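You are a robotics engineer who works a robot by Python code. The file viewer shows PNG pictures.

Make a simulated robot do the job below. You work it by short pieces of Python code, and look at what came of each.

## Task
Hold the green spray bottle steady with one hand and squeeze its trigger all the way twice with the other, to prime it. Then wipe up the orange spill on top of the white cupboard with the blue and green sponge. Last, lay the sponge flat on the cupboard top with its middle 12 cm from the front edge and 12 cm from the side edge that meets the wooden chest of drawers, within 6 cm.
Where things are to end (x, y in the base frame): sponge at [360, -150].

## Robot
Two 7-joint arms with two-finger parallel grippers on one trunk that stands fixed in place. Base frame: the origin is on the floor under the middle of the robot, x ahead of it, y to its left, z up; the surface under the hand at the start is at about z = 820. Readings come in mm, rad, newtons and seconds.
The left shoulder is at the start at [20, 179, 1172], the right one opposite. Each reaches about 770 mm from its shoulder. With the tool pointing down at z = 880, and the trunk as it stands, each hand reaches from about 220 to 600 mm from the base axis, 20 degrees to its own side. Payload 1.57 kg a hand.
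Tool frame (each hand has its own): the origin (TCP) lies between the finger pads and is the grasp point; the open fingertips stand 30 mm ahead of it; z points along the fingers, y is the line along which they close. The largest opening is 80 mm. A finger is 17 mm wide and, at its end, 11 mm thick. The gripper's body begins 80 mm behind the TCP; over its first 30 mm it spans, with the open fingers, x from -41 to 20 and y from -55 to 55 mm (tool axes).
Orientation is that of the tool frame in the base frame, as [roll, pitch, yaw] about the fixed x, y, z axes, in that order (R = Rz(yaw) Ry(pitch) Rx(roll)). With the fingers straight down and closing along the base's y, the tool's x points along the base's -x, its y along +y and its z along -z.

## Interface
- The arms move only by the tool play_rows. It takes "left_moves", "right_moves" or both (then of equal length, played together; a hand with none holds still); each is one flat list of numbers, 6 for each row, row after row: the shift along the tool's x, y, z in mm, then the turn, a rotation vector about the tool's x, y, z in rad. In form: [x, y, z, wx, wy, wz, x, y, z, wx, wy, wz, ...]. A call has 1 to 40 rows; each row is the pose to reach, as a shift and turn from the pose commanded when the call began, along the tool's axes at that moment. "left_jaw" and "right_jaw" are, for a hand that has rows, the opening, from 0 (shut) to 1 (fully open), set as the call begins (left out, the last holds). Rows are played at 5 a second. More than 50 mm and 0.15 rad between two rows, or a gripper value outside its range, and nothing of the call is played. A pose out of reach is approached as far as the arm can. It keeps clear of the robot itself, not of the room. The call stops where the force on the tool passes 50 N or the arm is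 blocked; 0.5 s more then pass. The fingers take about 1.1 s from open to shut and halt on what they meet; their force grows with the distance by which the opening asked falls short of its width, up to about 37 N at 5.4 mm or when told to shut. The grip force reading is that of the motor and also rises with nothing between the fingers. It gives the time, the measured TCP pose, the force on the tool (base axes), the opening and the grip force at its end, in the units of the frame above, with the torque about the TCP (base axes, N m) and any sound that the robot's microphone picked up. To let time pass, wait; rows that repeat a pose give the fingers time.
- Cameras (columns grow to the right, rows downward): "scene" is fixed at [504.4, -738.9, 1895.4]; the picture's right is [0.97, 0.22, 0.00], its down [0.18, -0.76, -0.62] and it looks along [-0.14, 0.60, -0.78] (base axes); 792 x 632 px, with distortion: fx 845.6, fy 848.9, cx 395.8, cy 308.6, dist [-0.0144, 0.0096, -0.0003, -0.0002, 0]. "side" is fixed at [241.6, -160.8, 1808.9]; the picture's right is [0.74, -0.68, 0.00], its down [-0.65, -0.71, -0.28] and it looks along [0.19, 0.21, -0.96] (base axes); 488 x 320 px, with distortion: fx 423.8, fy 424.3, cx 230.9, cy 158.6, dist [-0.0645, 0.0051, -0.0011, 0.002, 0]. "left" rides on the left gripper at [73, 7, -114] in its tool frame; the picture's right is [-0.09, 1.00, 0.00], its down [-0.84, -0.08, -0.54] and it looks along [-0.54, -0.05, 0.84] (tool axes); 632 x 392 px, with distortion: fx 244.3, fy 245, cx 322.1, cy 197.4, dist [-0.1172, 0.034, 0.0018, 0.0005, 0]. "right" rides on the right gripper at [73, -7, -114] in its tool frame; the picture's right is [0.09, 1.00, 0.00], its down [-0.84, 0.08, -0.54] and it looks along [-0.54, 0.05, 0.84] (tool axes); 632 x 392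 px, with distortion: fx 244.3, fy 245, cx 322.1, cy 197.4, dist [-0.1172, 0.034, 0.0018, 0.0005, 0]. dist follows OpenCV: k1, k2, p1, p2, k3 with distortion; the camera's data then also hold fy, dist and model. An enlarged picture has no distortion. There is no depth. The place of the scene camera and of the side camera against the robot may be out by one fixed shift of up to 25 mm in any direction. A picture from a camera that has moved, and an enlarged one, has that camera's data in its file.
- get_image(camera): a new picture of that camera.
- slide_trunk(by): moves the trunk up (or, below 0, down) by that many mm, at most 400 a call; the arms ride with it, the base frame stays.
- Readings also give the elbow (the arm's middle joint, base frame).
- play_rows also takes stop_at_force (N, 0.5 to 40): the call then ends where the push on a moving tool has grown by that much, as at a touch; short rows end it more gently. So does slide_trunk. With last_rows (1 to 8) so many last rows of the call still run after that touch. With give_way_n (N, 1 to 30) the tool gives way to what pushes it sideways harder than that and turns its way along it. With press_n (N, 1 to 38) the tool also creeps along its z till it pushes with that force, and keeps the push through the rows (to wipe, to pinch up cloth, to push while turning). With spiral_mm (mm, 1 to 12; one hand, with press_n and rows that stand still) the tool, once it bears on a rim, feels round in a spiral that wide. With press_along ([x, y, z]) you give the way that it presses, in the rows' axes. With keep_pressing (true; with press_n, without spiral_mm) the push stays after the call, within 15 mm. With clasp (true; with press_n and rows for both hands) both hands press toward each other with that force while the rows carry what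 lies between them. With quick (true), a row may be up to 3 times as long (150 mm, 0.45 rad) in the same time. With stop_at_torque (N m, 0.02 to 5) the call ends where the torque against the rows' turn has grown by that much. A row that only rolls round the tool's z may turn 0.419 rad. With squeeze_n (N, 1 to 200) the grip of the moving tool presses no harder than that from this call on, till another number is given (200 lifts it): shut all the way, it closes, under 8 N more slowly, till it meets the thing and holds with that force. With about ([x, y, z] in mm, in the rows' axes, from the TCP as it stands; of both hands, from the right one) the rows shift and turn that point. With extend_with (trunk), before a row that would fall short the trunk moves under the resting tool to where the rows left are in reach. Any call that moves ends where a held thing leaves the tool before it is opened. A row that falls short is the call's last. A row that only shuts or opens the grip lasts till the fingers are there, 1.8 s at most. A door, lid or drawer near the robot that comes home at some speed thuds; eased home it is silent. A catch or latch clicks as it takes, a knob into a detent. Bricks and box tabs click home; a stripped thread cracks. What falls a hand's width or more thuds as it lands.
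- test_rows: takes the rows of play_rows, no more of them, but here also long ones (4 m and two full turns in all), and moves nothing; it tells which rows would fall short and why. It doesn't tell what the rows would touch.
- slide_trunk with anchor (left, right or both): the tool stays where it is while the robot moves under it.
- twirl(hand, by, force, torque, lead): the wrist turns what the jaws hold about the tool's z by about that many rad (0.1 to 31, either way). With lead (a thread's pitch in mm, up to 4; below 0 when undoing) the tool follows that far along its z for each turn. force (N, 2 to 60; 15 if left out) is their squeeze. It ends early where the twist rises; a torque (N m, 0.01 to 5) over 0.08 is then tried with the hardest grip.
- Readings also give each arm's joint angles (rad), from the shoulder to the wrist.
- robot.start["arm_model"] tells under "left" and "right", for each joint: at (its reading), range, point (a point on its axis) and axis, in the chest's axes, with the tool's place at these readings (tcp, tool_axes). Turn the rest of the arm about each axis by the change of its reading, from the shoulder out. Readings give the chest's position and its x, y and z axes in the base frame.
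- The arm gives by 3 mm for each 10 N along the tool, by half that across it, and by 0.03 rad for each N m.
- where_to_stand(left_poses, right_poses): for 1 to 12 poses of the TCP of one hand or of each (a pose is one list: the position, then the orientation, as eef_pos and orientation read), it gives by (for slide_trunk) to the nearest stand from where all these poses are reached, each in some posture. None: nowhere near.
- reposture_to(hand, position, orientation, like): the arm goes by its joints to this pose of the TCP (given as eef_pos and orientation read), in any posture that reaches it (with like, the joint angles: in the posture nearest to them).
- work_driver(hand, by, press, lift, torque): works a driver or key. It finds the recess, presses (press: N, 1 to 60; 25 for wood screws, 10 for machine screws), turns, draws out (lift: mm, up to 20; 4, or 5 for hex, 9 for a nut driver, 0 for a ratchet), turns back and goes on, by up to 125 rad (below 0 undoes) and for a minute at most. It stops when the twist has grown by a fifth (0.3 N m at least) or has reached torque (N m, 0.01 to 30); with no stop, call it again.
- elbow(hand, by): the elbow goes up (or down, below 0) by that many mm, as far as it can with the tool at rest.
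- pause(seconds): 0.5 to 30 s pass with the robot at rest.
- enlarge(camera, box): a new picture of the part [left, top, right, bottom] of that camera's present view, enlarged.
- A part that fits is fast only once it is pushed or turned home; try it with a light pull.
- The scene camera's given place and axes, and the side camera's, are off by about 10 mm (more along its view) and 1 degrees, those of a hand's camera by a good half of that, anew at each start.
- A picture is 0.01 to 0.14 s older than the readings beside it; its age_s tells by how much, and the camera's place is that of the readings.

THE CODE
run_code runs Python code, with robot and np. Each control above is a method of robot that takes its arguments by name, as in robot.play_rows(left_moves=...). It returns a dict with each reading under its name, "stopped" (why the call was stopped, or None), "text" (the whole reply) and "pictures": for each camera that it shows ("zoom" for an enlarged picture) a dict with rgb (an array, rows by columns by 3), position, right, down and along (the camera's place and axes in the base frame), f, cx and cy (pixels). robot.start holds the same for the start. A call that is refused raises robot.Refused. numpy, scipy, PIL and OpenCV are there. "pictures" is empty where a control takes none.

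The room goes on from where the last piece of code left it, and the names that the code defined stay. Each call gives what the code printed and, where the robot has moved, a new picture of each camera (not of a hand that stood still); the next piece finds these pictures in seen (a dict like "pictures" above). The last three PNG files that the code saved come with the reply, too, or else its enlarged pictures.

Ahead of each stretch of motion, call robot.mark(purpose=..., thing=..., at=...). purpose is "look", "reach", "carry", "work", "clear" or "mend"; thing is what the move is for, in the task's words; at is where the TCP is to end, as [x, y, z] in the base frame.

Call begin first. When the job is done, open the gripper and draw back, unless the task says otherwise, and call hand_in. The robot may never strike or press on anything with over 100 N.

Request:
begin()

```text
The code runs in /workdir/runs/start0.
clock: 0.0
left_eef_pos: [458.7, 311.9, 1042.3]
left_orientation: [-3.141, -0.001, 3.141]
left_contact_force: [-0.3, -0.6, -0.2]
left_moment: [-0.01, -0.01, 0.01]
left_width: 79.7
left_gripper_force: 0.0
left_joint angles: [1.358, 0.874, -0.929, 1.395, 1.333, -2.011, 0.422]
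left_elbow: [223.4, 386.5, 1142.4]
right_eef_pos: [452.9, -97.4, 1052.3]
right_orientation: [-3.141, 0.0, 3.14]
right_contact_force: [0.4, 0.4, 0.1]
right_moment: [0.0, 0.01, 0.0]
right_width: 80.0
right_gripper_force: 0.0
right_joint angles: [1.611, 0.52, -1.319, 1.503, -1.553, 1.841, -2.15]
right_elbow: [283.8, -301.7, 1189.2]
trunk travel left (down, up): [-225.0, 345.0]
chest position: [0.2, -0.3, 1171.6]
chest axes: [[1.0, -0.0002, 0.0], [0.0002, 1.0, 0.0], [0.0, 0.0, 1.0]]
at 0 s; pictures: scene, right, left, side
```

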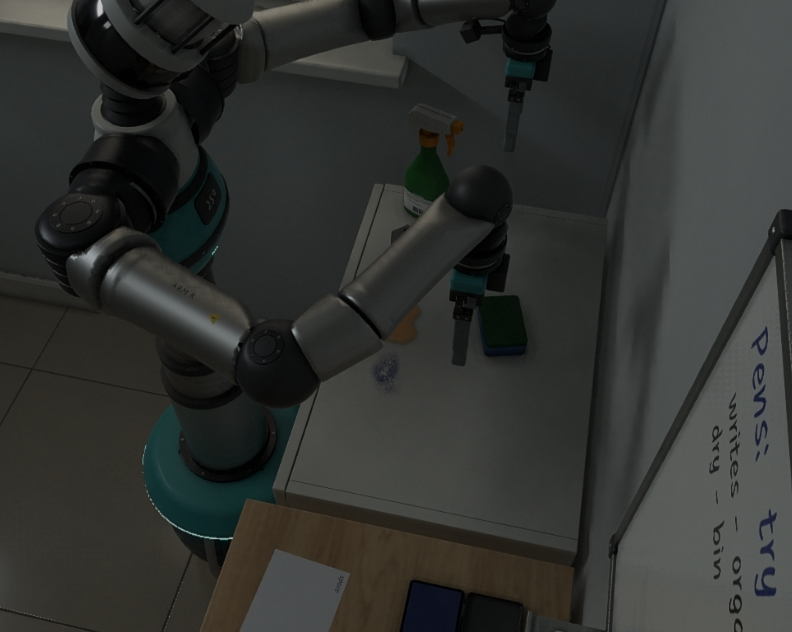

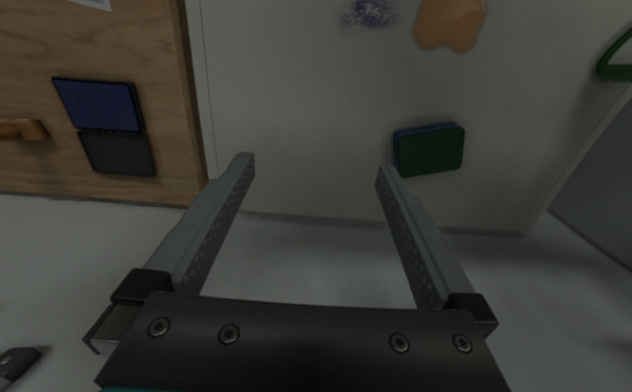

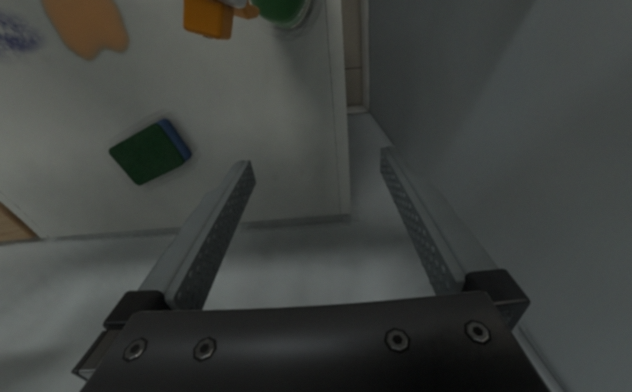

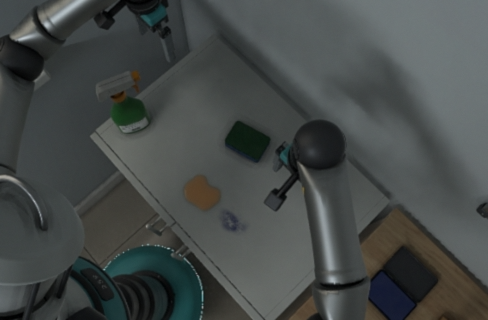

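```python
import numpy as np, cv2
from PIL import Image
print(robot.start.keys())
for k,v in robot.start['pictures'].items():
    print(k,{a:b for a,b in v.items() if a!='rgb'})
print(robot.start['arm_model'])
def save(name,rgb,gain=1.0,gamma=0.6):
    im=(np.clip((rgb/255.*gain),0,1)**gamma*255).astype(np.uint8)
    Image.fromarray(im).save(name)
z1=robot.enlarge(camera='scene',box=[370,85,500,235])['pictures']['zoom']
z2=robot.enlarge(camera='side',box=[75,55,175,150])['pictures']['zoom']
z3=robot.enlarge(camera='side',box=[165,105,290,245])['pictures']['zoom']
for z in (z1,z2,z3): print({a:b for a,b in z.items() if a!='rgb'}, z['rgb'].shape)
save('a.png',z1['rgb'],1.5);save('b.png',z2['rgb'],1.3);save('c.png',z3['rgb'],1.3)
```

```text
dict_keys(['stopped', 'text', 'clock', 'left_eef_pos', 'left_orientation', 'left_contact_force', 'left_moment', 'left_width', 'left_gripper_force', 'left_joint angles', 'left_elbow', 'right_eef_pos', 'right_orientation', 'right_contact_force', 'right_moment', 'right_width', 'right_gripper_force', 'right_joint angles', 'right_elbow', 'trunk travel left (down, up)', 'chest position', 'chest axes', 'pictures', 'arm_model'])
scene {'position': array([ 504.4, -738.9, 1895.4]), 'right': array([0.9748, 0.2233, 0.    ]), 'down': array([ 0.1751, -0.7644, -0.6205]), 'along': array([-0.1385,  0.6048, -0.7842]), 'f': 845.6, 'cx': 395.8, 'cy': 308.6, 'fy': 848.9, 'dist': array([-0.0144,  0.0096, -0.0003, -0.0002,  0.    ]), 'model': 'radial', 'age_s': 0.092}
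right {'position': array([ 378. , -104.6, 1167.3]), 'right': array([-0.0918,  0.9958,  0.0017]), 'down': array([0.8372, 0.0763, 0.5416]), 'along': array([ 0.5391,  0.0512, -0.8406]), 'f': 244.3, 'cx': 322.1, 'cy': 197.4, 'fy': 245.0, 'dist': array([-0.1172,  0.034 ,  0.0018,  0.0005,  0.    ]), 'model': 'radial', 'age_s': 0.094}
left {'position': array([ 385.5,  318.7, 1158.2]), 'right': array([ 9.260e-02,  9.957e-01, -7.000e-04]), 'down': array([ 0.8372, -0.0775,  0.5415]), 'along': array([ 0.539 , -0.0508, -0.8407]), 'f': 244.3, 'cx': 322.1, 'cy': 197.4, 'fy': 245.0, 'dist': array([-0.1172,  0.034 ,  0.0018,  0.0005,  0.    ]), 'model': 'radial', 'age_s': 0.092}
side {'position': array([ 241.6, -160.8, 1808.9]), 'right': array([ 0.7354, -0.6776,  0.    ]), 'down': array([-0.6499, -0.7054, -0.2829]), 'along': array([ 0.1917,  0.2081, -0.9591]), 'f': 423.8, 'cx': 230.9, 'cy': 158.6, 'fy': 424.3, 'dist': array([-0.0645,  0.0051, -0.0011,  0.002 ,  0.    ]), 'model': 'radial', 'age_s': 0.116}
{'left': {'at': [1.35856, 0.87371, -0.92869, 1.39399, 1.33291, -2.0101, 0.42237], 'range': [[-1.15192, 2.96706], [-0.40143, 2.56563], [-2.56563, 2.56563], [0.03491, 2.51327], [-2.86234, 2.86234], [-2.00713, 2.00713], [-3.00197, 3.00197]], 'point': [[20.0, 113.2, 0.0], [20.0, 179.2, 0.0], [74.8, 246.2, -11.8], [223.3, 388.0, -26.5], [308.2, 380.0, 4.1], [459.1, 312.1, 81.8], [459.1, 312.1, 26.8]], 'axis': [[0.0, -1.0, 0.0], [0.2106, 0.0, 0.9776], [-0.6275, -0.7668, 0.1352], [0.2802, -0.3844, -0.8796], [-0.8255, 0.3711, -0.4252], [-0.4101, -0.9121, 0.0], [0.0, 0.0, 1.0]], 'slides': [False, False, False, False, False, False, False], 'tcp': [459.1, 312.1, -128.2], 'tool_axes': [[-1.0, 0.0001, 0.0], [0.0001, 1.0, 0.0], [0.0, 0.0, -1.0]]}, 'right': {'at': [1.61076, 0.52028, -1.32034, 1.50325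, -1.55352, 1.84202, -2.15042], 'range': [[-1.15192, 2.96706], [-0.40143, 2.56563], [-2.56563, 2.56563], [0.03491, 2.51327], [-2.86234, 2.86234], [-2.00713, 2.00713], [-3.00197, 3.00197]], 'point': [[20.0, -113.2, 0.0], [20.0, -179.2, 0.0], [95.7, -222.7, 3.0], [285.8, -300.2, 17.6], [354.9, -246.6, 41.2], [451.5, -99.4, 90.3], [451.6, -99.4, 35.3]], 'axis': [[0.0, -1.0, 0.0], [0.0399, 0.0, -0.9992], [0.8669, -0.4972, 0.0347], [-0.1619, -0.2151, 0.9631], [0.5288, 0.8051, 0.2687], [-0.8358, 0.549, 0.0001], [0.0004, 0.0007, -1.0]], 'slides': [False, False, False, False, False, False, False], 'tcp': [451.6, -99.3, -119.7], 'tool_axes': [[-1.0, 0.0016, -0.0004], [0.0016, 1.0, 0.0007], [0.0004, 0.0007, -1.0]]}}
{'position': array([ 504.4, -738.9, 1895.4]), 'right': array([0.9748, 0.2233, 0.    ]), 'down': array([ 0.1751, -0.7644, -0.6205]), 'along': array([-0.1385,  0.6048, -0.7842]), 'f': 3573.9, 'cx': 230.0, 'cy': 942.1, 'age_s': 0.092} (632, 792, 3)
{'position': array([ 241.6, -160.8, 1808.9]), 'right': array([ 0.7354, -0.6776,  0.    ]), 'down': array([-0.6499, -0.7054, -0.2829]), 'along': array([ 0.1917,  0.2081, -0.9591]), 'f': 1414.6, 'cx': 601.5, 'cy': 349.7, 'age_s': 0.116} (321, 488, 3)
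{'position': array([ 241.6, -160.8, 1808.9]), 'right': array([ 0.7354, -0.6776,  0.    ]), 'down': array([-0.6499, -0.7054, -0.2829]), 'along': array([ 0.1917,  0.2081, -0.9591]), 'f': 969.0, 'cx': 251.9, 'cy': 122.5, 'age_s': 0.116} (321, 488, 3)
at 0 s; pictures: a.png, b.png, c.png
```

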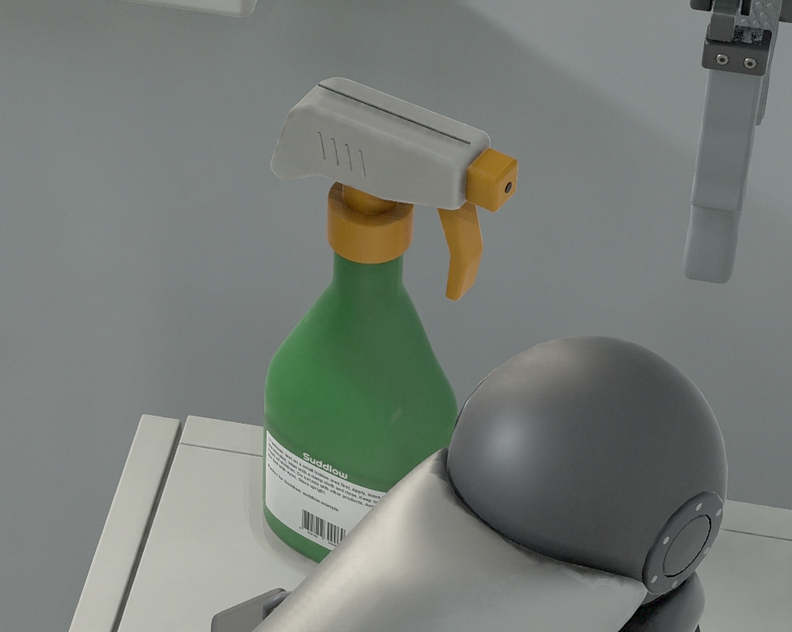

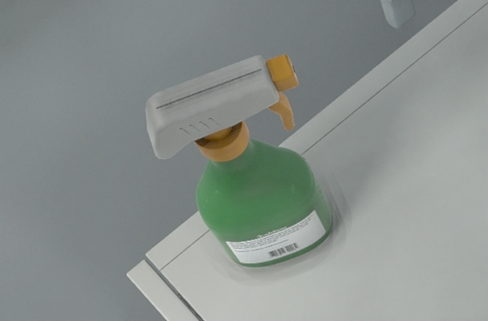

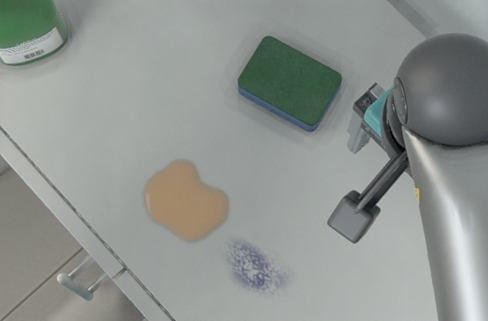

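```python
def zoom(cam,box):
    return robot.enlarge(camera=cam,box=box)['pictures']['zoom']
def up(name,z,s=2,gain=1.4,gamma=0.6):
    im=(np.clip((z['rgb']/255.*gain),0,1)**gamma*255).astype(np.uint8)
    im=cv2.resize(im,None,fx=s,fy=s,interpolation=cv2.INTER_CUBIC)
    Image.fromarray(im).save(name)
zs=zoom('scene',[400,95,480,175]); zd=zoom('side',[88,62,158,140]); zl=zoom('left',[160,0,340,80])
for z in (zs,zd,zl): print({a:b for a,b in z.items() if a!='rgb'}, z['rgb'].shape)
up('a.png',zs,1.0,1.6);up('b.png',zd,3,1.3);up('c.png',zl,1.5)
```

```text
{'position': array([ 504.4, -738.9, 1895.4]), 'right': array([0.9748, 0.2233, 0.    ]), 'down': array([ 0.1751, -0.7644, -0.6205]), 'along': array([-0.1385,  0.6048, -0.7842]), 'f': 6697.9, 'cx': 45.5, 'cy': 1686.7, 'age_s': 0.092} (632, 792, 3)
{'position': array([ 241.6, -160.8, 1808.9]), 'right': array([ 0.7354, -0.6776,  0.    ]), 'down': array([-0.6499, -0.7054, -0.2829]), 'along': array([ 0.1917,  0.2081, -0.9591]), 'f': 1725.2, 'cx': 687.4, 'cy': 396.8, 'age_s': 0.116} (321, 488, 3)
{'position': array([ 385.5,  318.7, 1158.2]), 'right': array([ 9.260e-02,  9.957e-01, -7.000e-04]), 'down': array([ 0.8372, -0.0775,  0.5415]), 'along': array([ 0.539 , -0.0508, -0.8407]), 'f': 773.6, 'cx': 571.1, 'cy': 702.8, 'age_s': 0.092} (389, 632, 3)
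at 0 s; pictures: a.png, b.png, c.png
```

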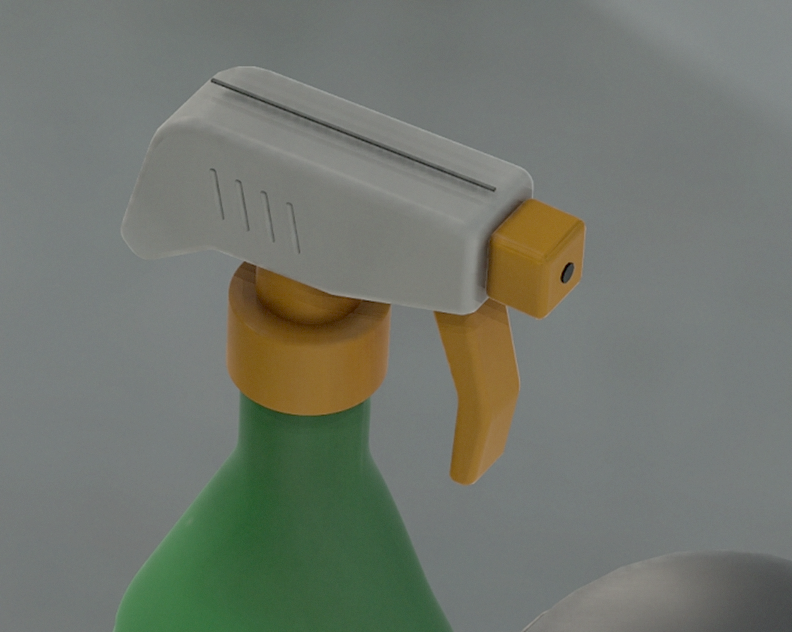

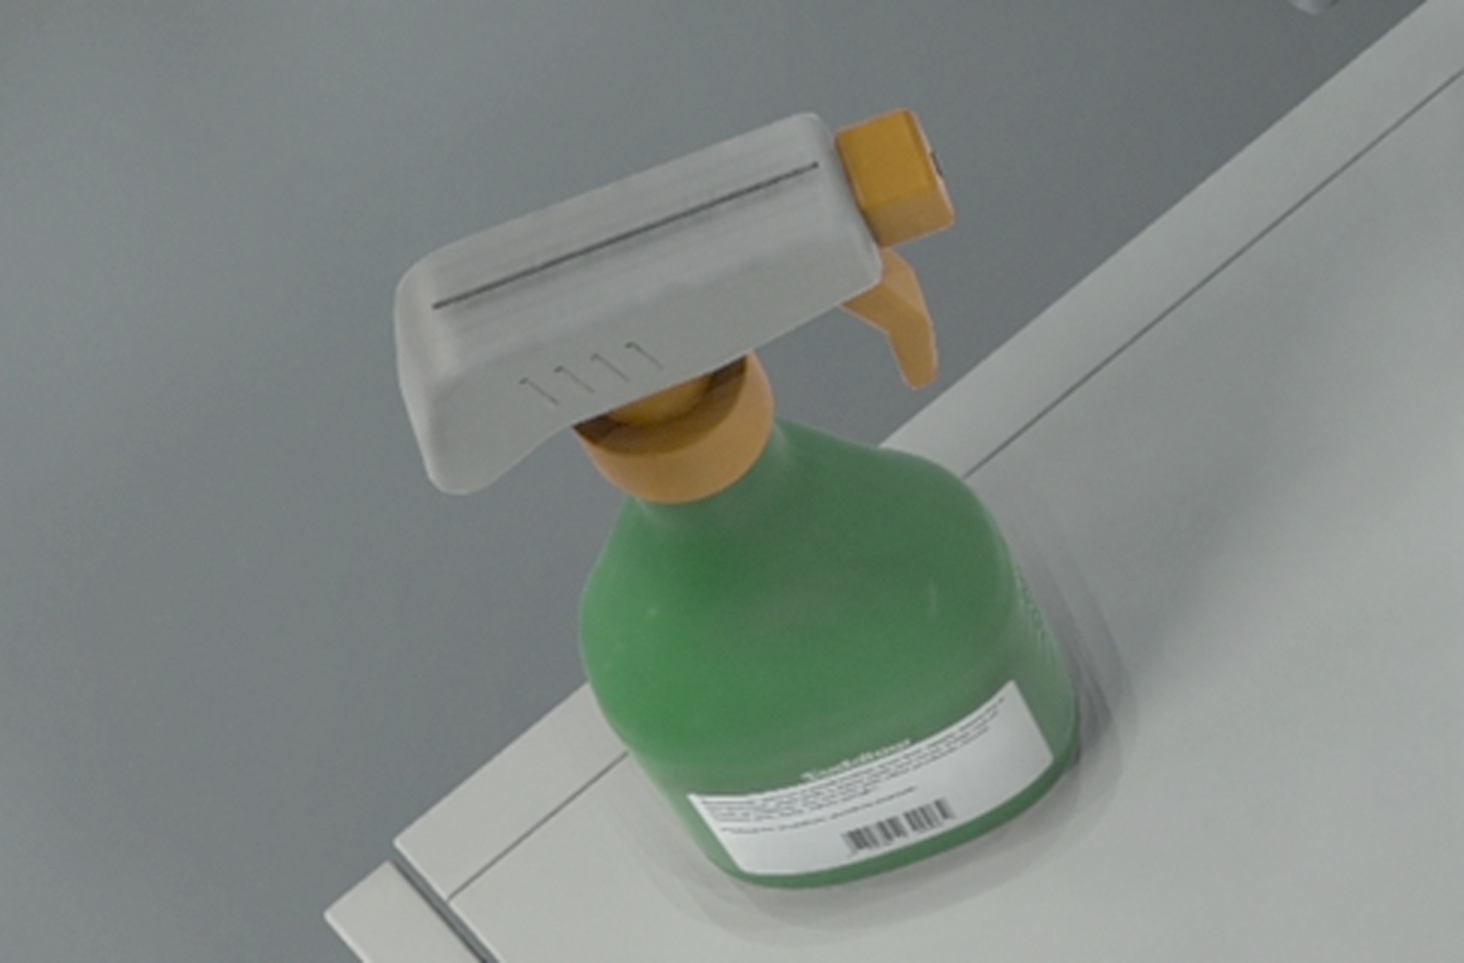

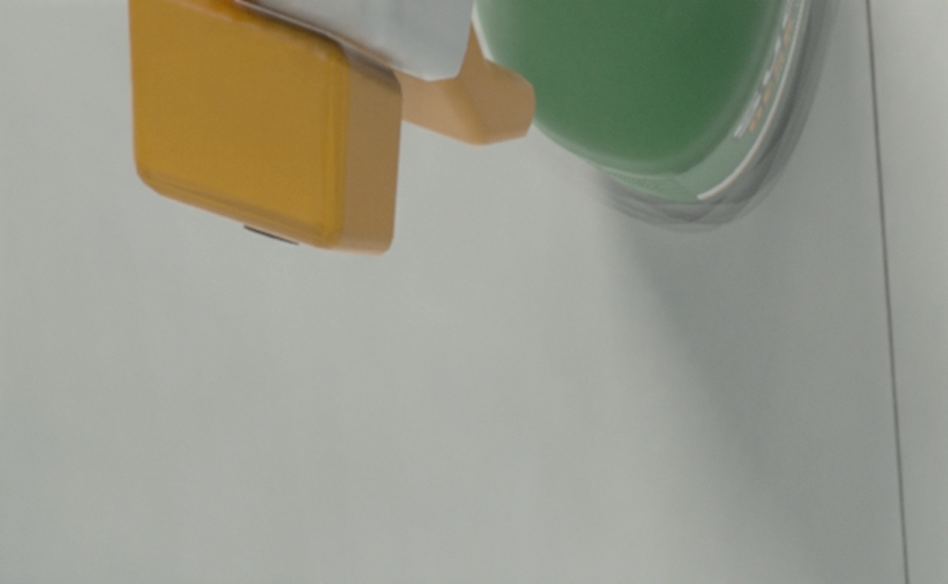

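```python
from scipy.spatial.transform import Rotation as Rot
from scipy.optimize import least_squares
P0=robot.start['pictures']
def ray(c,uv):
    u,v=uv
    if 'dist' in c:
        K=np.array([[c['f'],0,c['cx']],[0,c['fy'],c['cy']],[0,0,1]])
        x,y=cv2.undistortPointsIter(np.array([[[u,v]]],float),K,np.array(c['dist']),None,None,(3,100,1e-9))[0,0]
    else:
        x=(u-c['cx'])/c['f'];y=(v-c['cy'])/c['f']
    d=x*np.array(c['right'])+y*np.array(c['down'])+np.array(c['along'])
    return np.array(c['position'],float),d/np.linalg.norm(d)
def proj(c,P):
    P=np.atleast_2d(P)-c['position']
    X=np.stack([P@c['right'],P@c['down'],P@c['along']],1)
    if 'dist' in c:
        K=np.array([[c['f'],0,c['cx']],[0,c['fy'],c['cy']],[0,0,1]])
        return cv2.projectPoints(X,np.zeros(3),np.zeros(3),K,np.array(c['dist']))[0][:,0]
    return np.stack([c['cx']+c['f']*X[:,0]/X[:,2],c['cy']+c['f']*X[:,1]/X[:,2]],1)
def tri(*obs):
    A=np.zeros((3,3));b=np.zeros(3);rs=[ray(c,uv) for c,uv in obs]
    for o,d in rs:
        M=np.eye(3)-np.outer(d,d);A+=M;b+=M@o
    p=np.linalg.solve(A,b)
    return p.round(1),[round(float(np.linalg.norm(np.cross(p-o,d))),1) for o,d in rs]
def onz(c,uv,z):
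    o,d=ray(c,uv);return (o+d*(z-o[2])/d[2]).round(1)
s3=lambda p,s=3:((p[0]+.5)/s-.5,(p[1]+.5)/s-.5)
print('line back',tri((zs,(212,80)),(zd,s3((434,306)))))
print('line front',tri((zs,(495,189)),(zd,s3((818,164)))))
print('nozzle',tri((zs,(568,272)),(zd,s3((937,163))),(zl,s3((271,234),1.5))))
print('nozzle',tri((zs,(568,272)),(zd,s3((937,163)))))
print('trig tip',tri((zs,(464,481)),(zd,s3((922,384)))))
print('corner',tri((z1,(143,415)),(zd,s3((326,913)))))
ze=zoom('scene',[470,40,570,160]); zf=zoom('scene',[425,270,545,375]); zg=zoom('side',[130,0,230,70])
up('a.png',ze,1,1.6);up('b.png',zf,1,1.6);up('c.png',zg,2)
for z in (ze,zf,zg): print({a:b for a,b in z.items() if a in('f','cx','cy')})
```

```text
line back (array([ 301.7,  273.8, 1082.4]), [3.6, 3.6])
line front (array([ 360.4,  252. , 1083.8]), [3.8, 3.8])
nozzle (array([ 376.8,  268.7, 1046. ]), [7.4, 9.5, 3.9])
nozzle (array([ 376.2,  246.2, 1071.7]), [3.7, 3.7])
trig tip (array([ 358.6,  246.6, 1016.3]), [4.0, 4.0])
corner (array([224.3, 310.3, 873. ]), [3.1, 3.1])
{'f': 4457.6, 'cx': -259.7, 'cy': 1412.6}
{'f': 5110.5, 'cx': -143.3, 'cy': 232.4}
{'f': 1898.8, 'cx': 475.5, 'cy': 718.4}
at 0 s; pictures: a.png, b.png, c.png
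```

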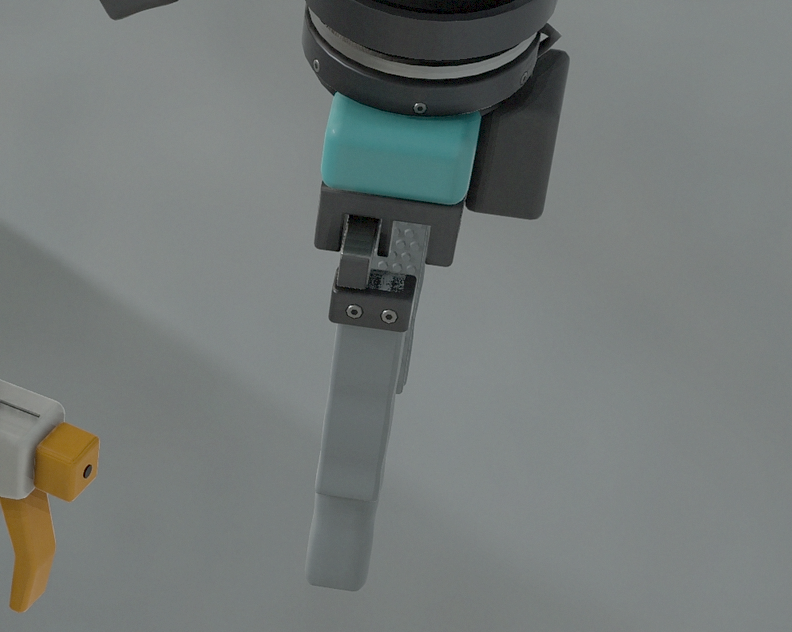

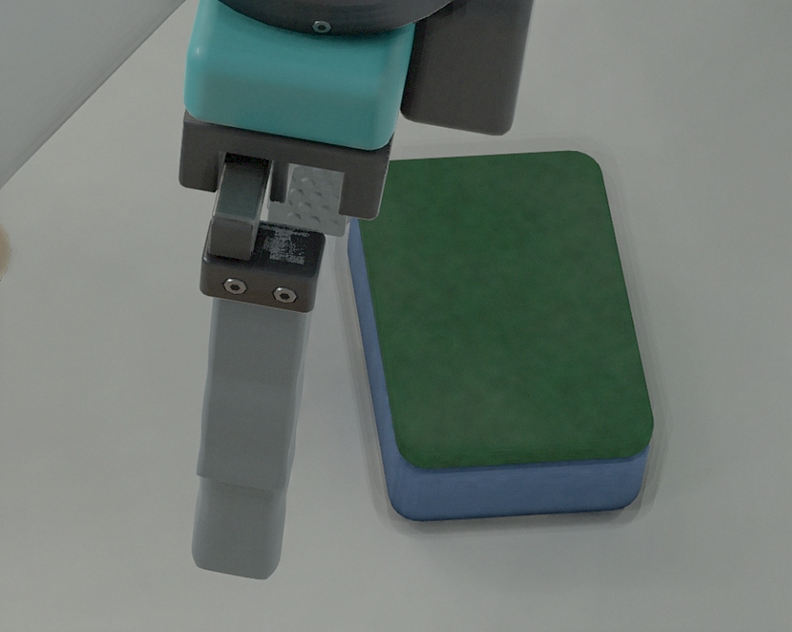

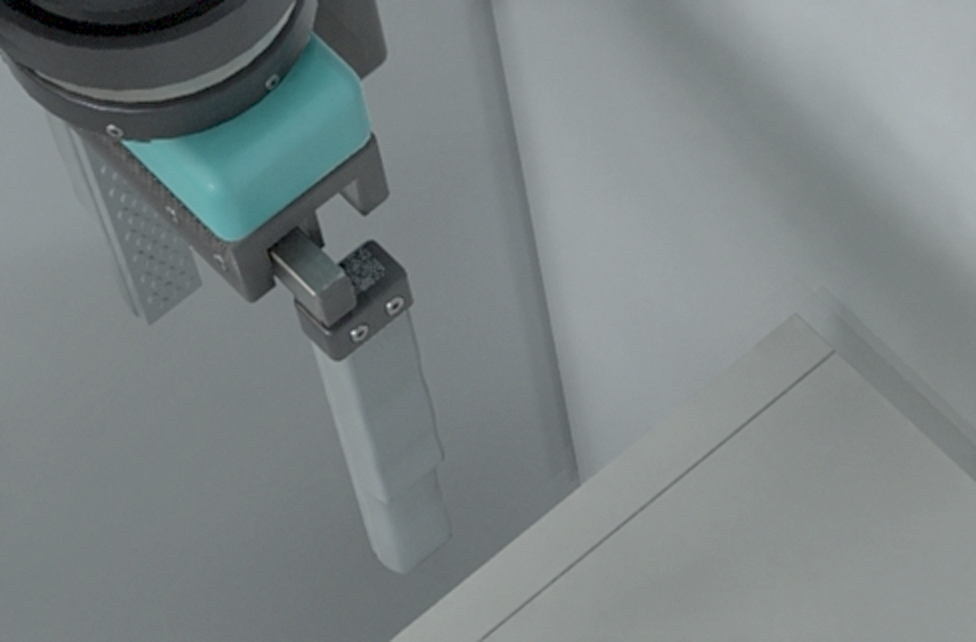

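```python
za=zoom('right',[370,0,520,200]); zb=zoom('left',[0,0,220,200]); zc=zoom('side',[205,105,305,185])
up('a.png',za,2.5);up('b.png',zb,2.5);up('c.png',zc,2.5)
for z in (za,zb,zc): print({a:b for a,b in z.items() if a in('f','cx','cy')},z['rgb'].shape)
```

```text
{'f': 427.1, 'cx': 81.2, 'cy': 384.8} (389, 632, 3)
{'f': 425.9, 'cx': 627.7, 'cy': 384.8} (389, 632, 3)
{'f': 1698.7, 'cx': 147.2, 'cy': 214.8} (321, 488, 3)
at 0 s; pictures: a.png, b.png, c.png
```

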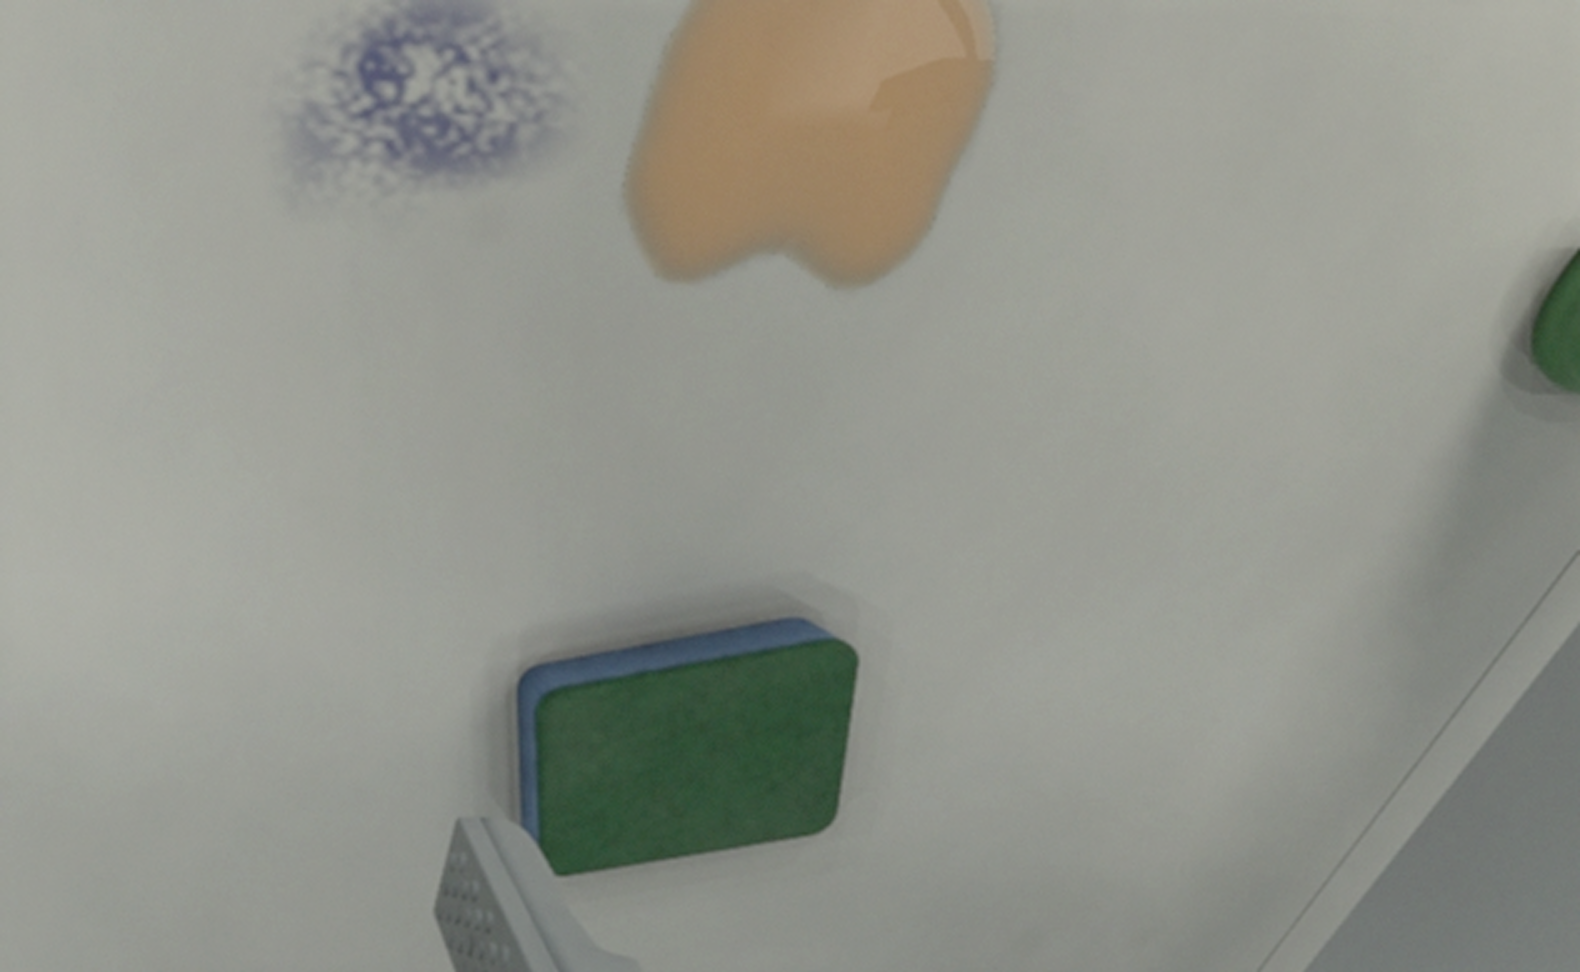

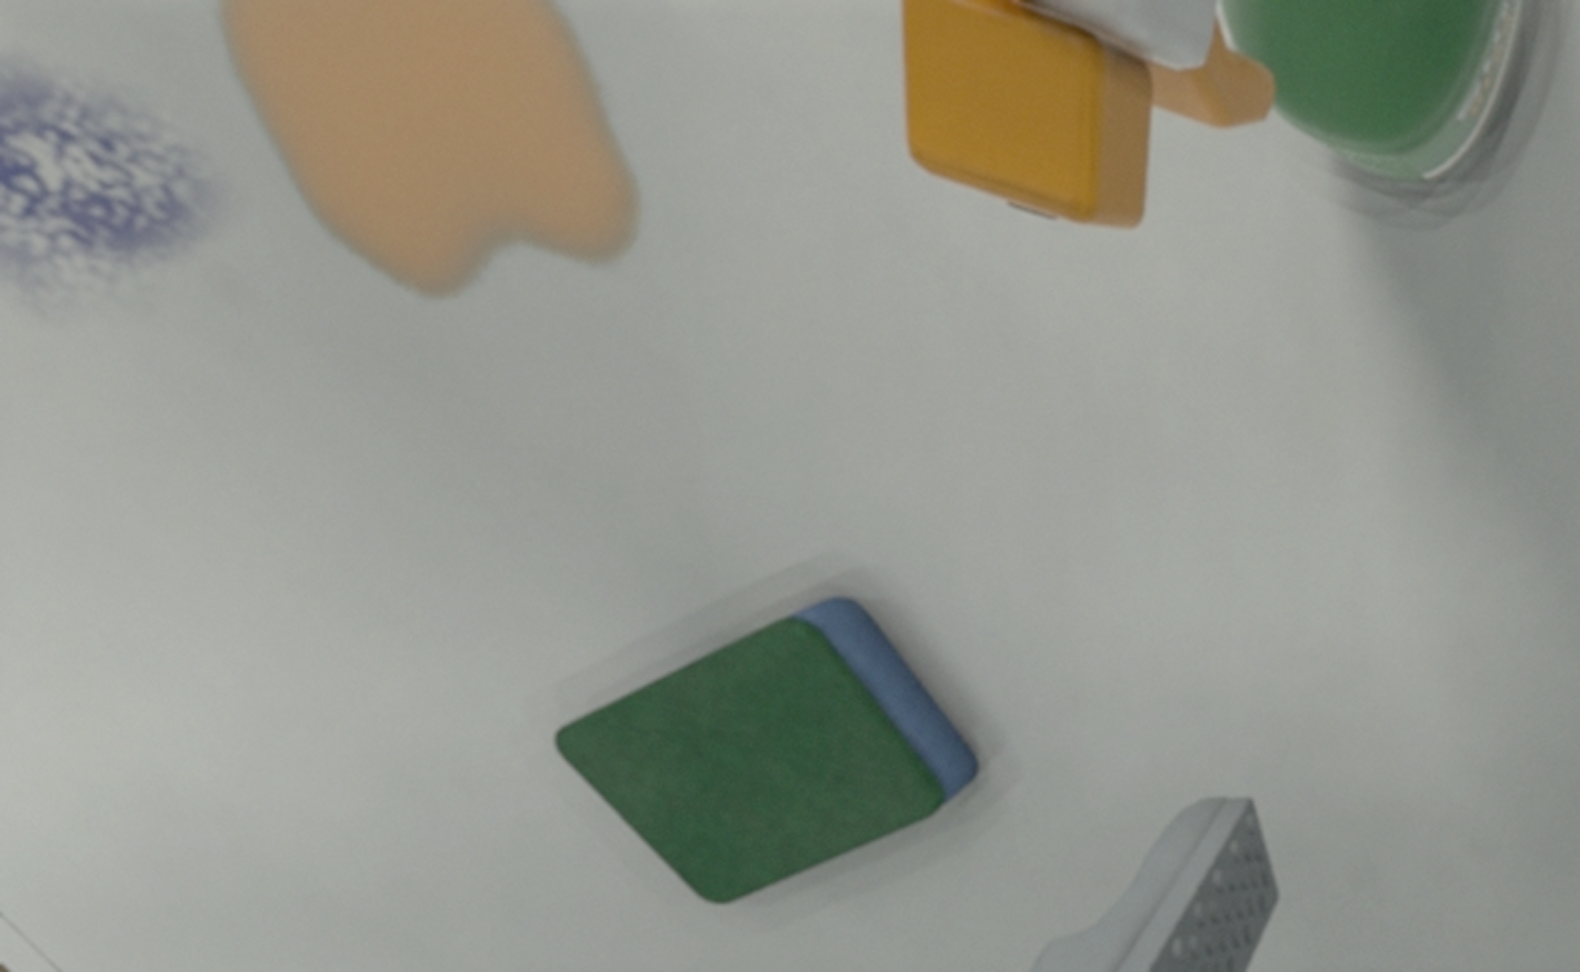

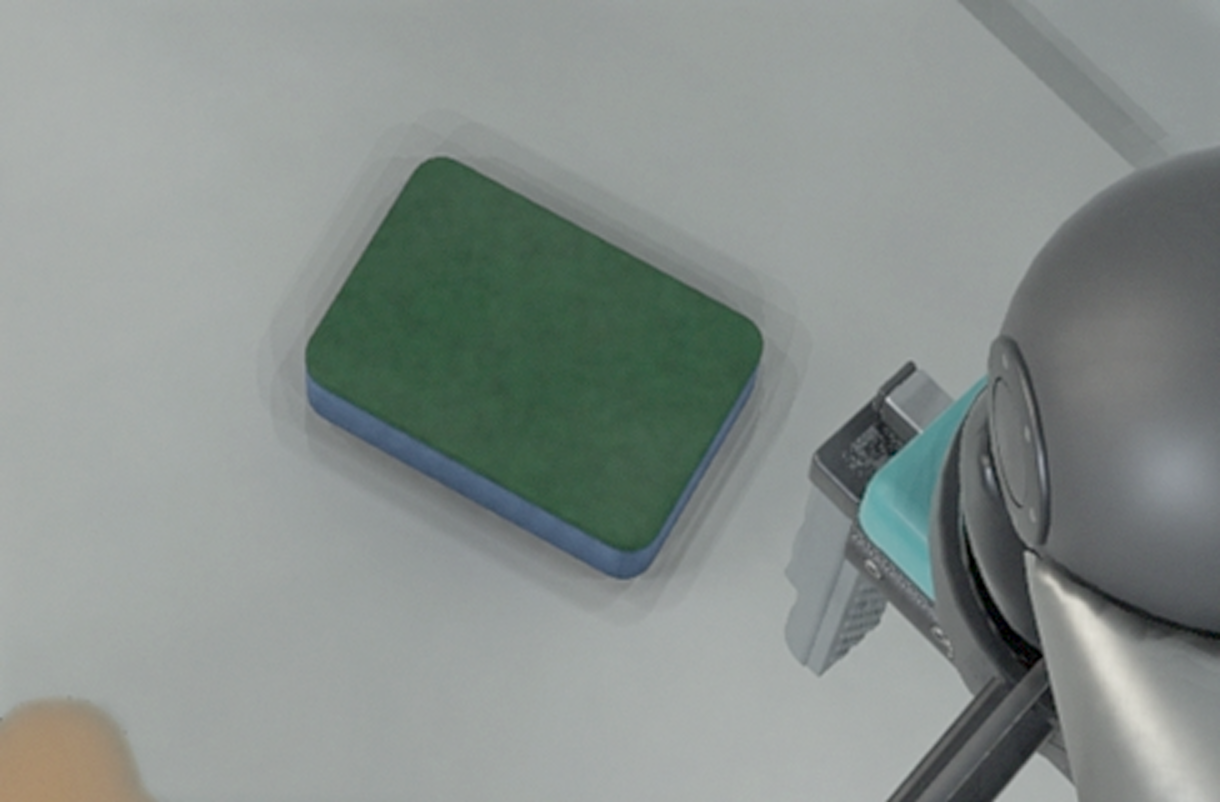

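```python
up('d.png',P0['scene'],2,1.6);up('e.png',P0['side'],3,1.3);up('f.png',P0['left'],2.5,1.3)
```

```text
at 0 s; pictures: d.png, e.png, f.png
```

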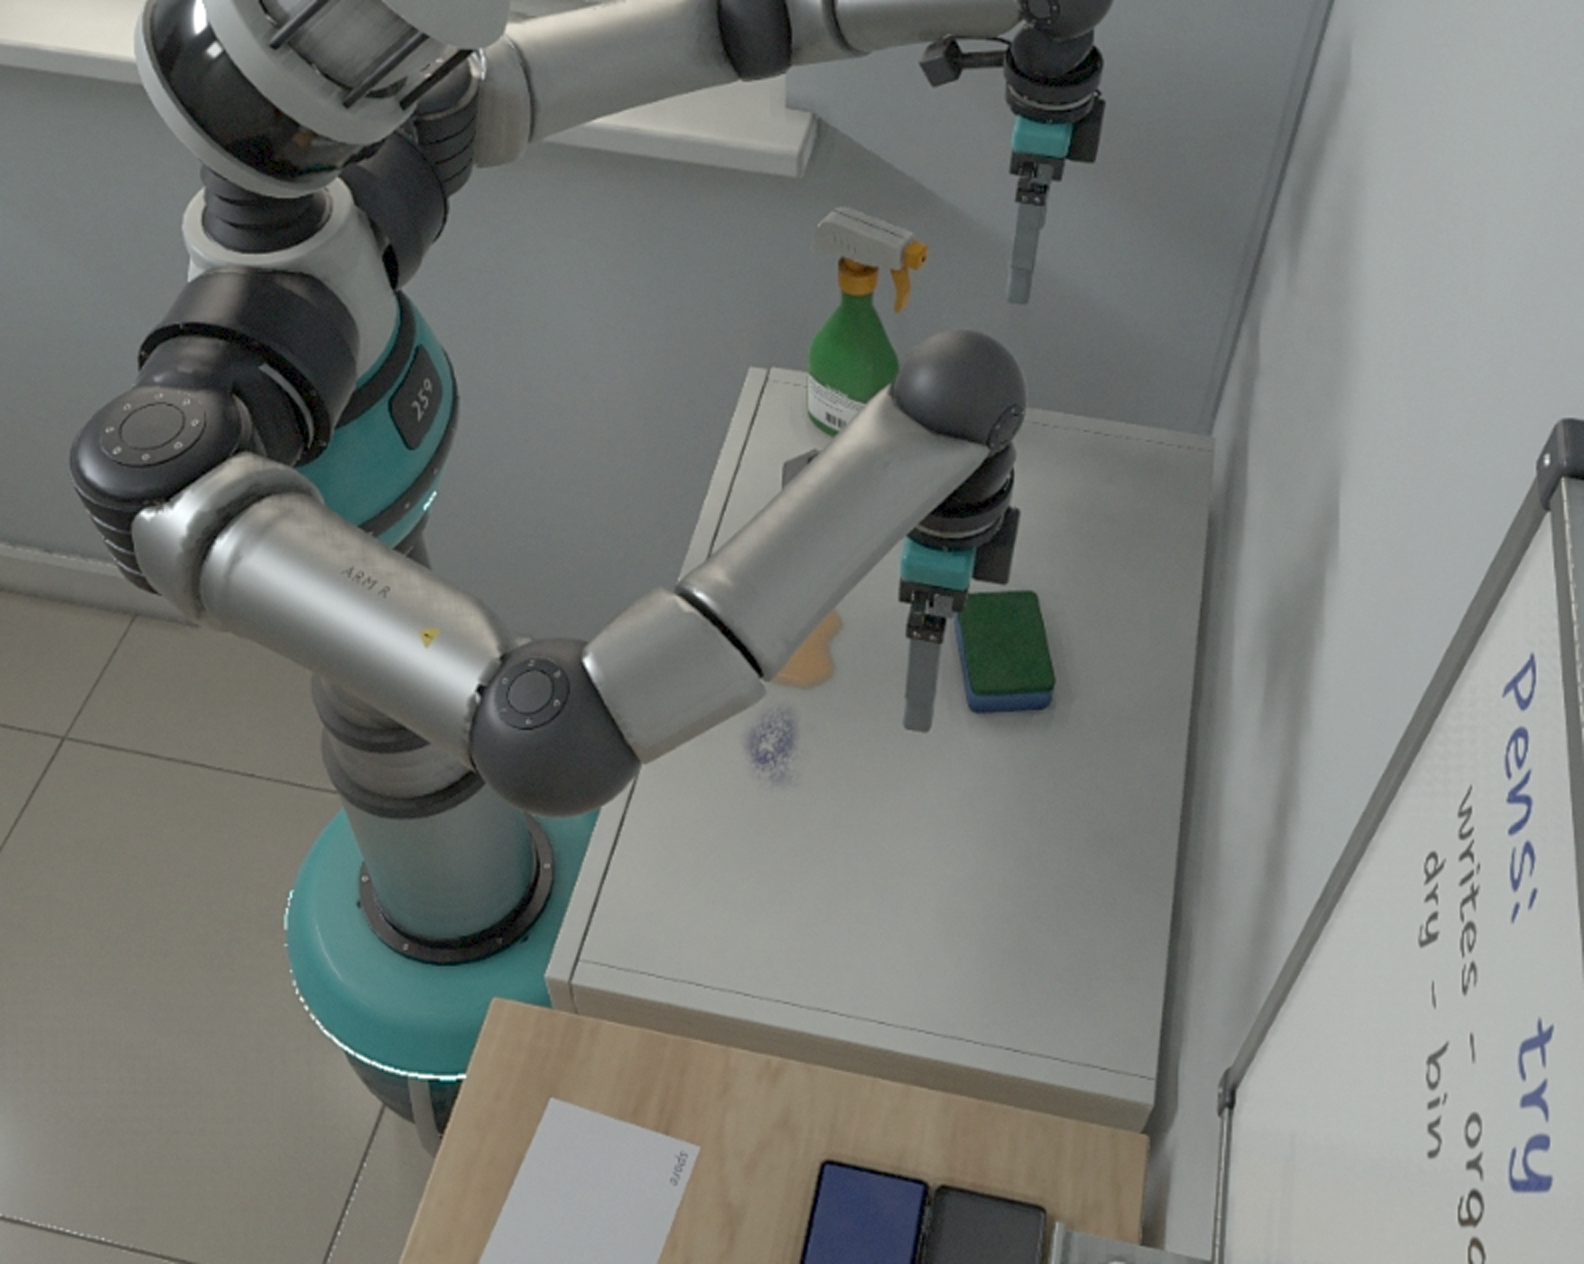

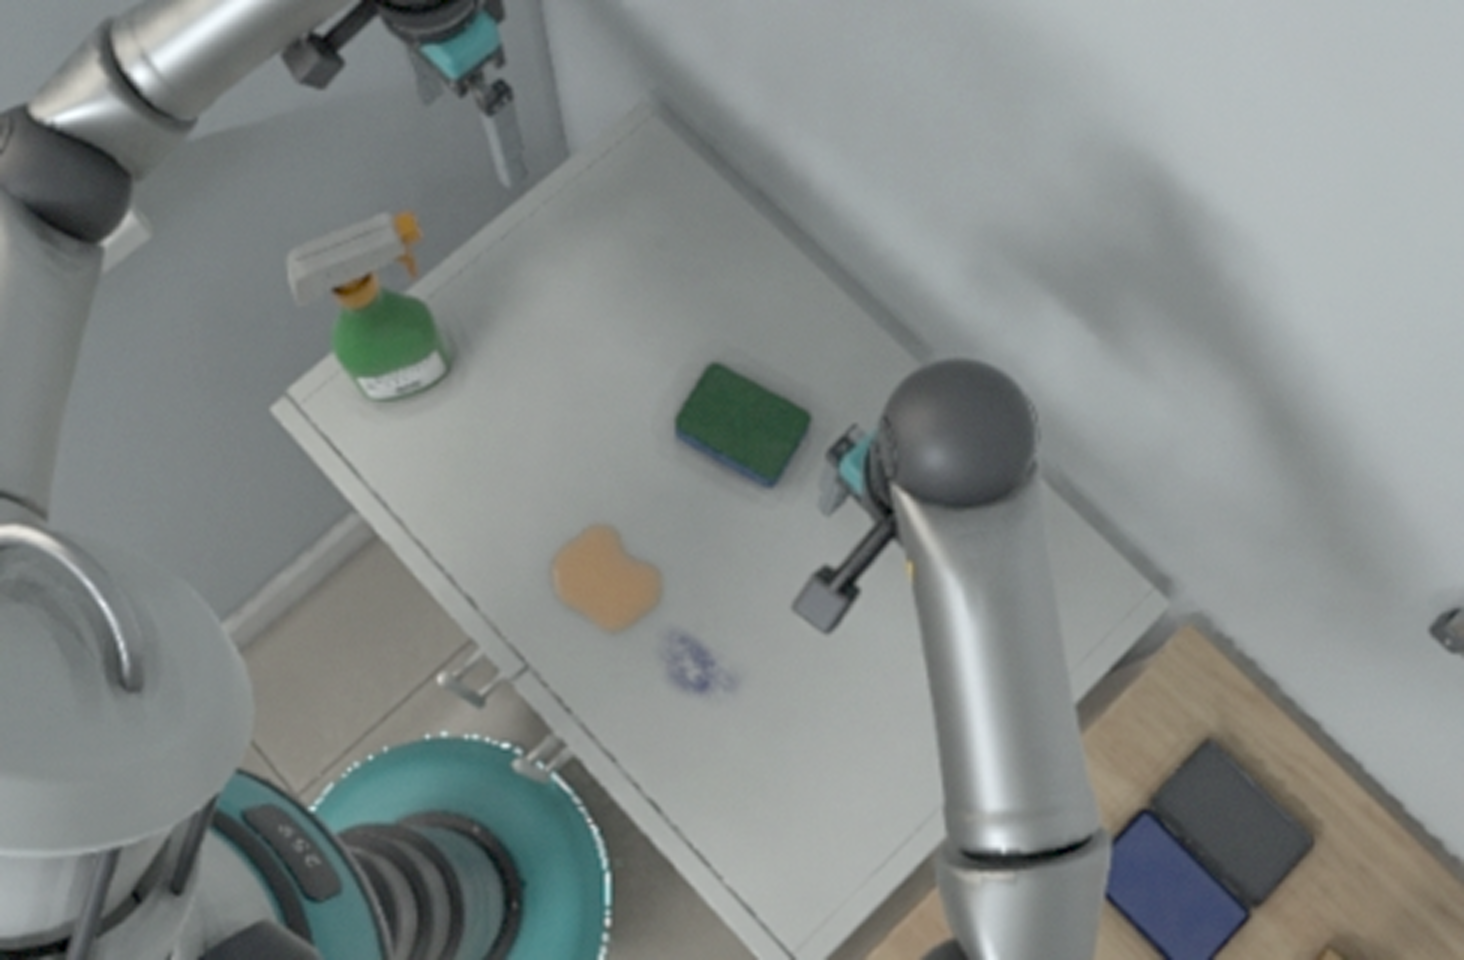

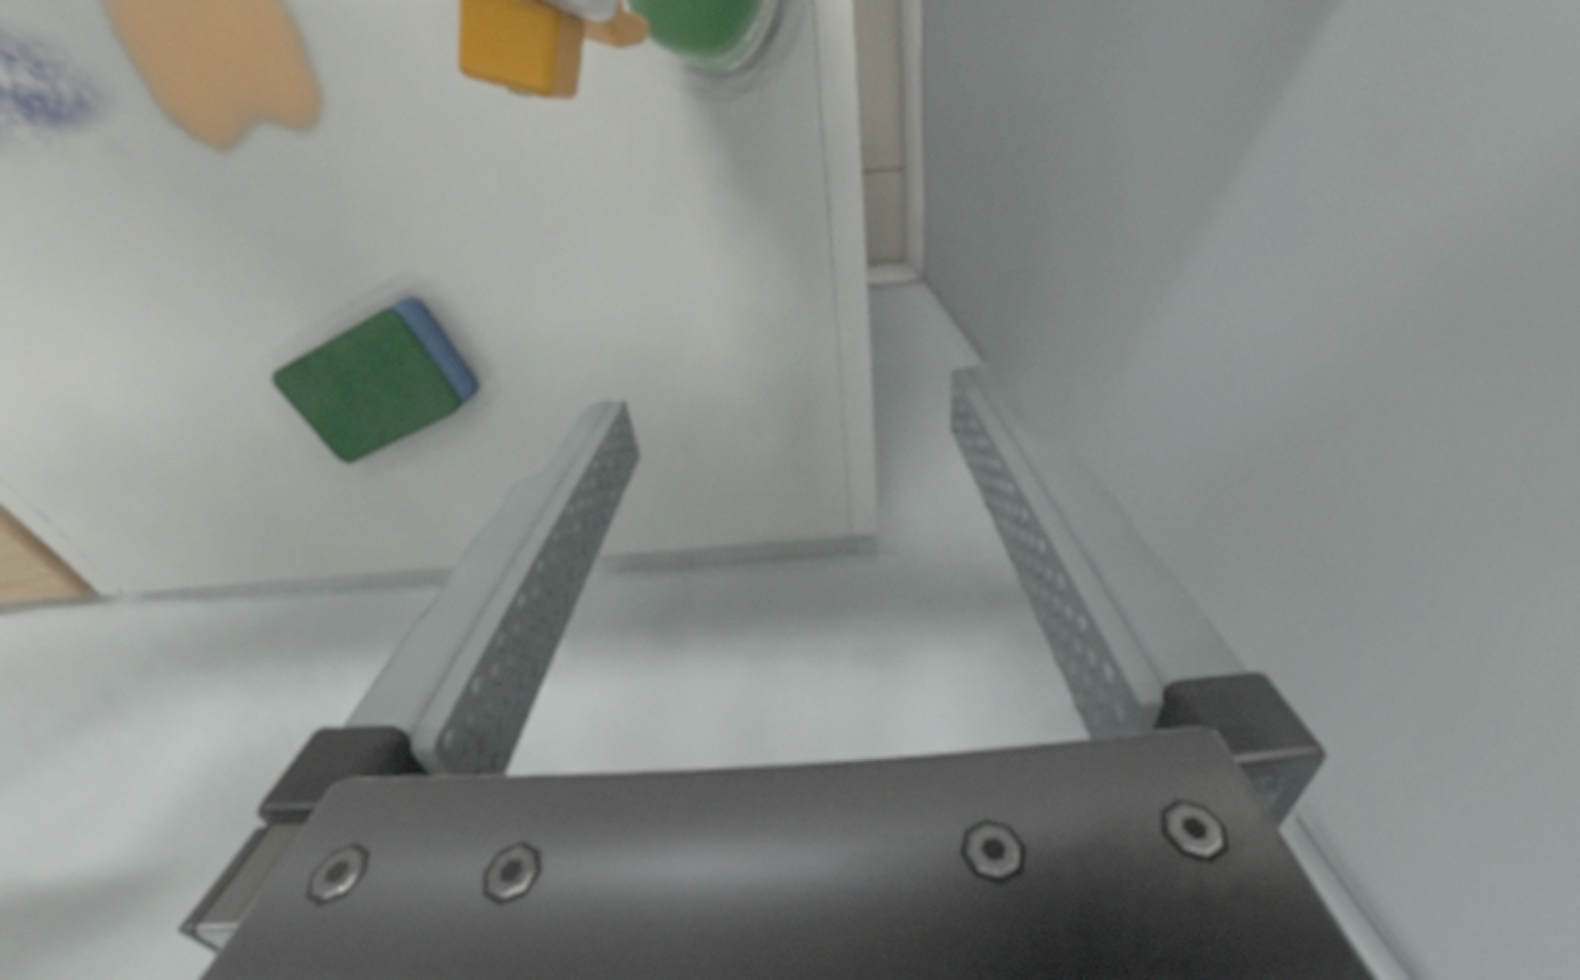

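```python
zrf=zoom('right',[225,135,405,215]); zlf=zoom('left',[225,135,405,225]); zrr=zoom('right',[400,100,632,260])
up('a.png',zrf,2);up('b.png',zlf,2);up('c.png',zrr,2)
for z in (zrf,zlf,zrr): print({a:b for a,b in z.items() if a in('f','cx','cy')},z['rgb'].shape)
```

```text
{'f': 836.6, 'cx': 341.9, 'cy': 273.7} (389, 632, 3)
{'f': 836.6, 'cx': 341.9, 'cy': 256.3} (389, 632, 3)
{'f': 539.4, 'cx': -150.0, 'cy': 239.1} (389, 632, 3)
at 0 s; pictures: a.png, b.png, c.png
```

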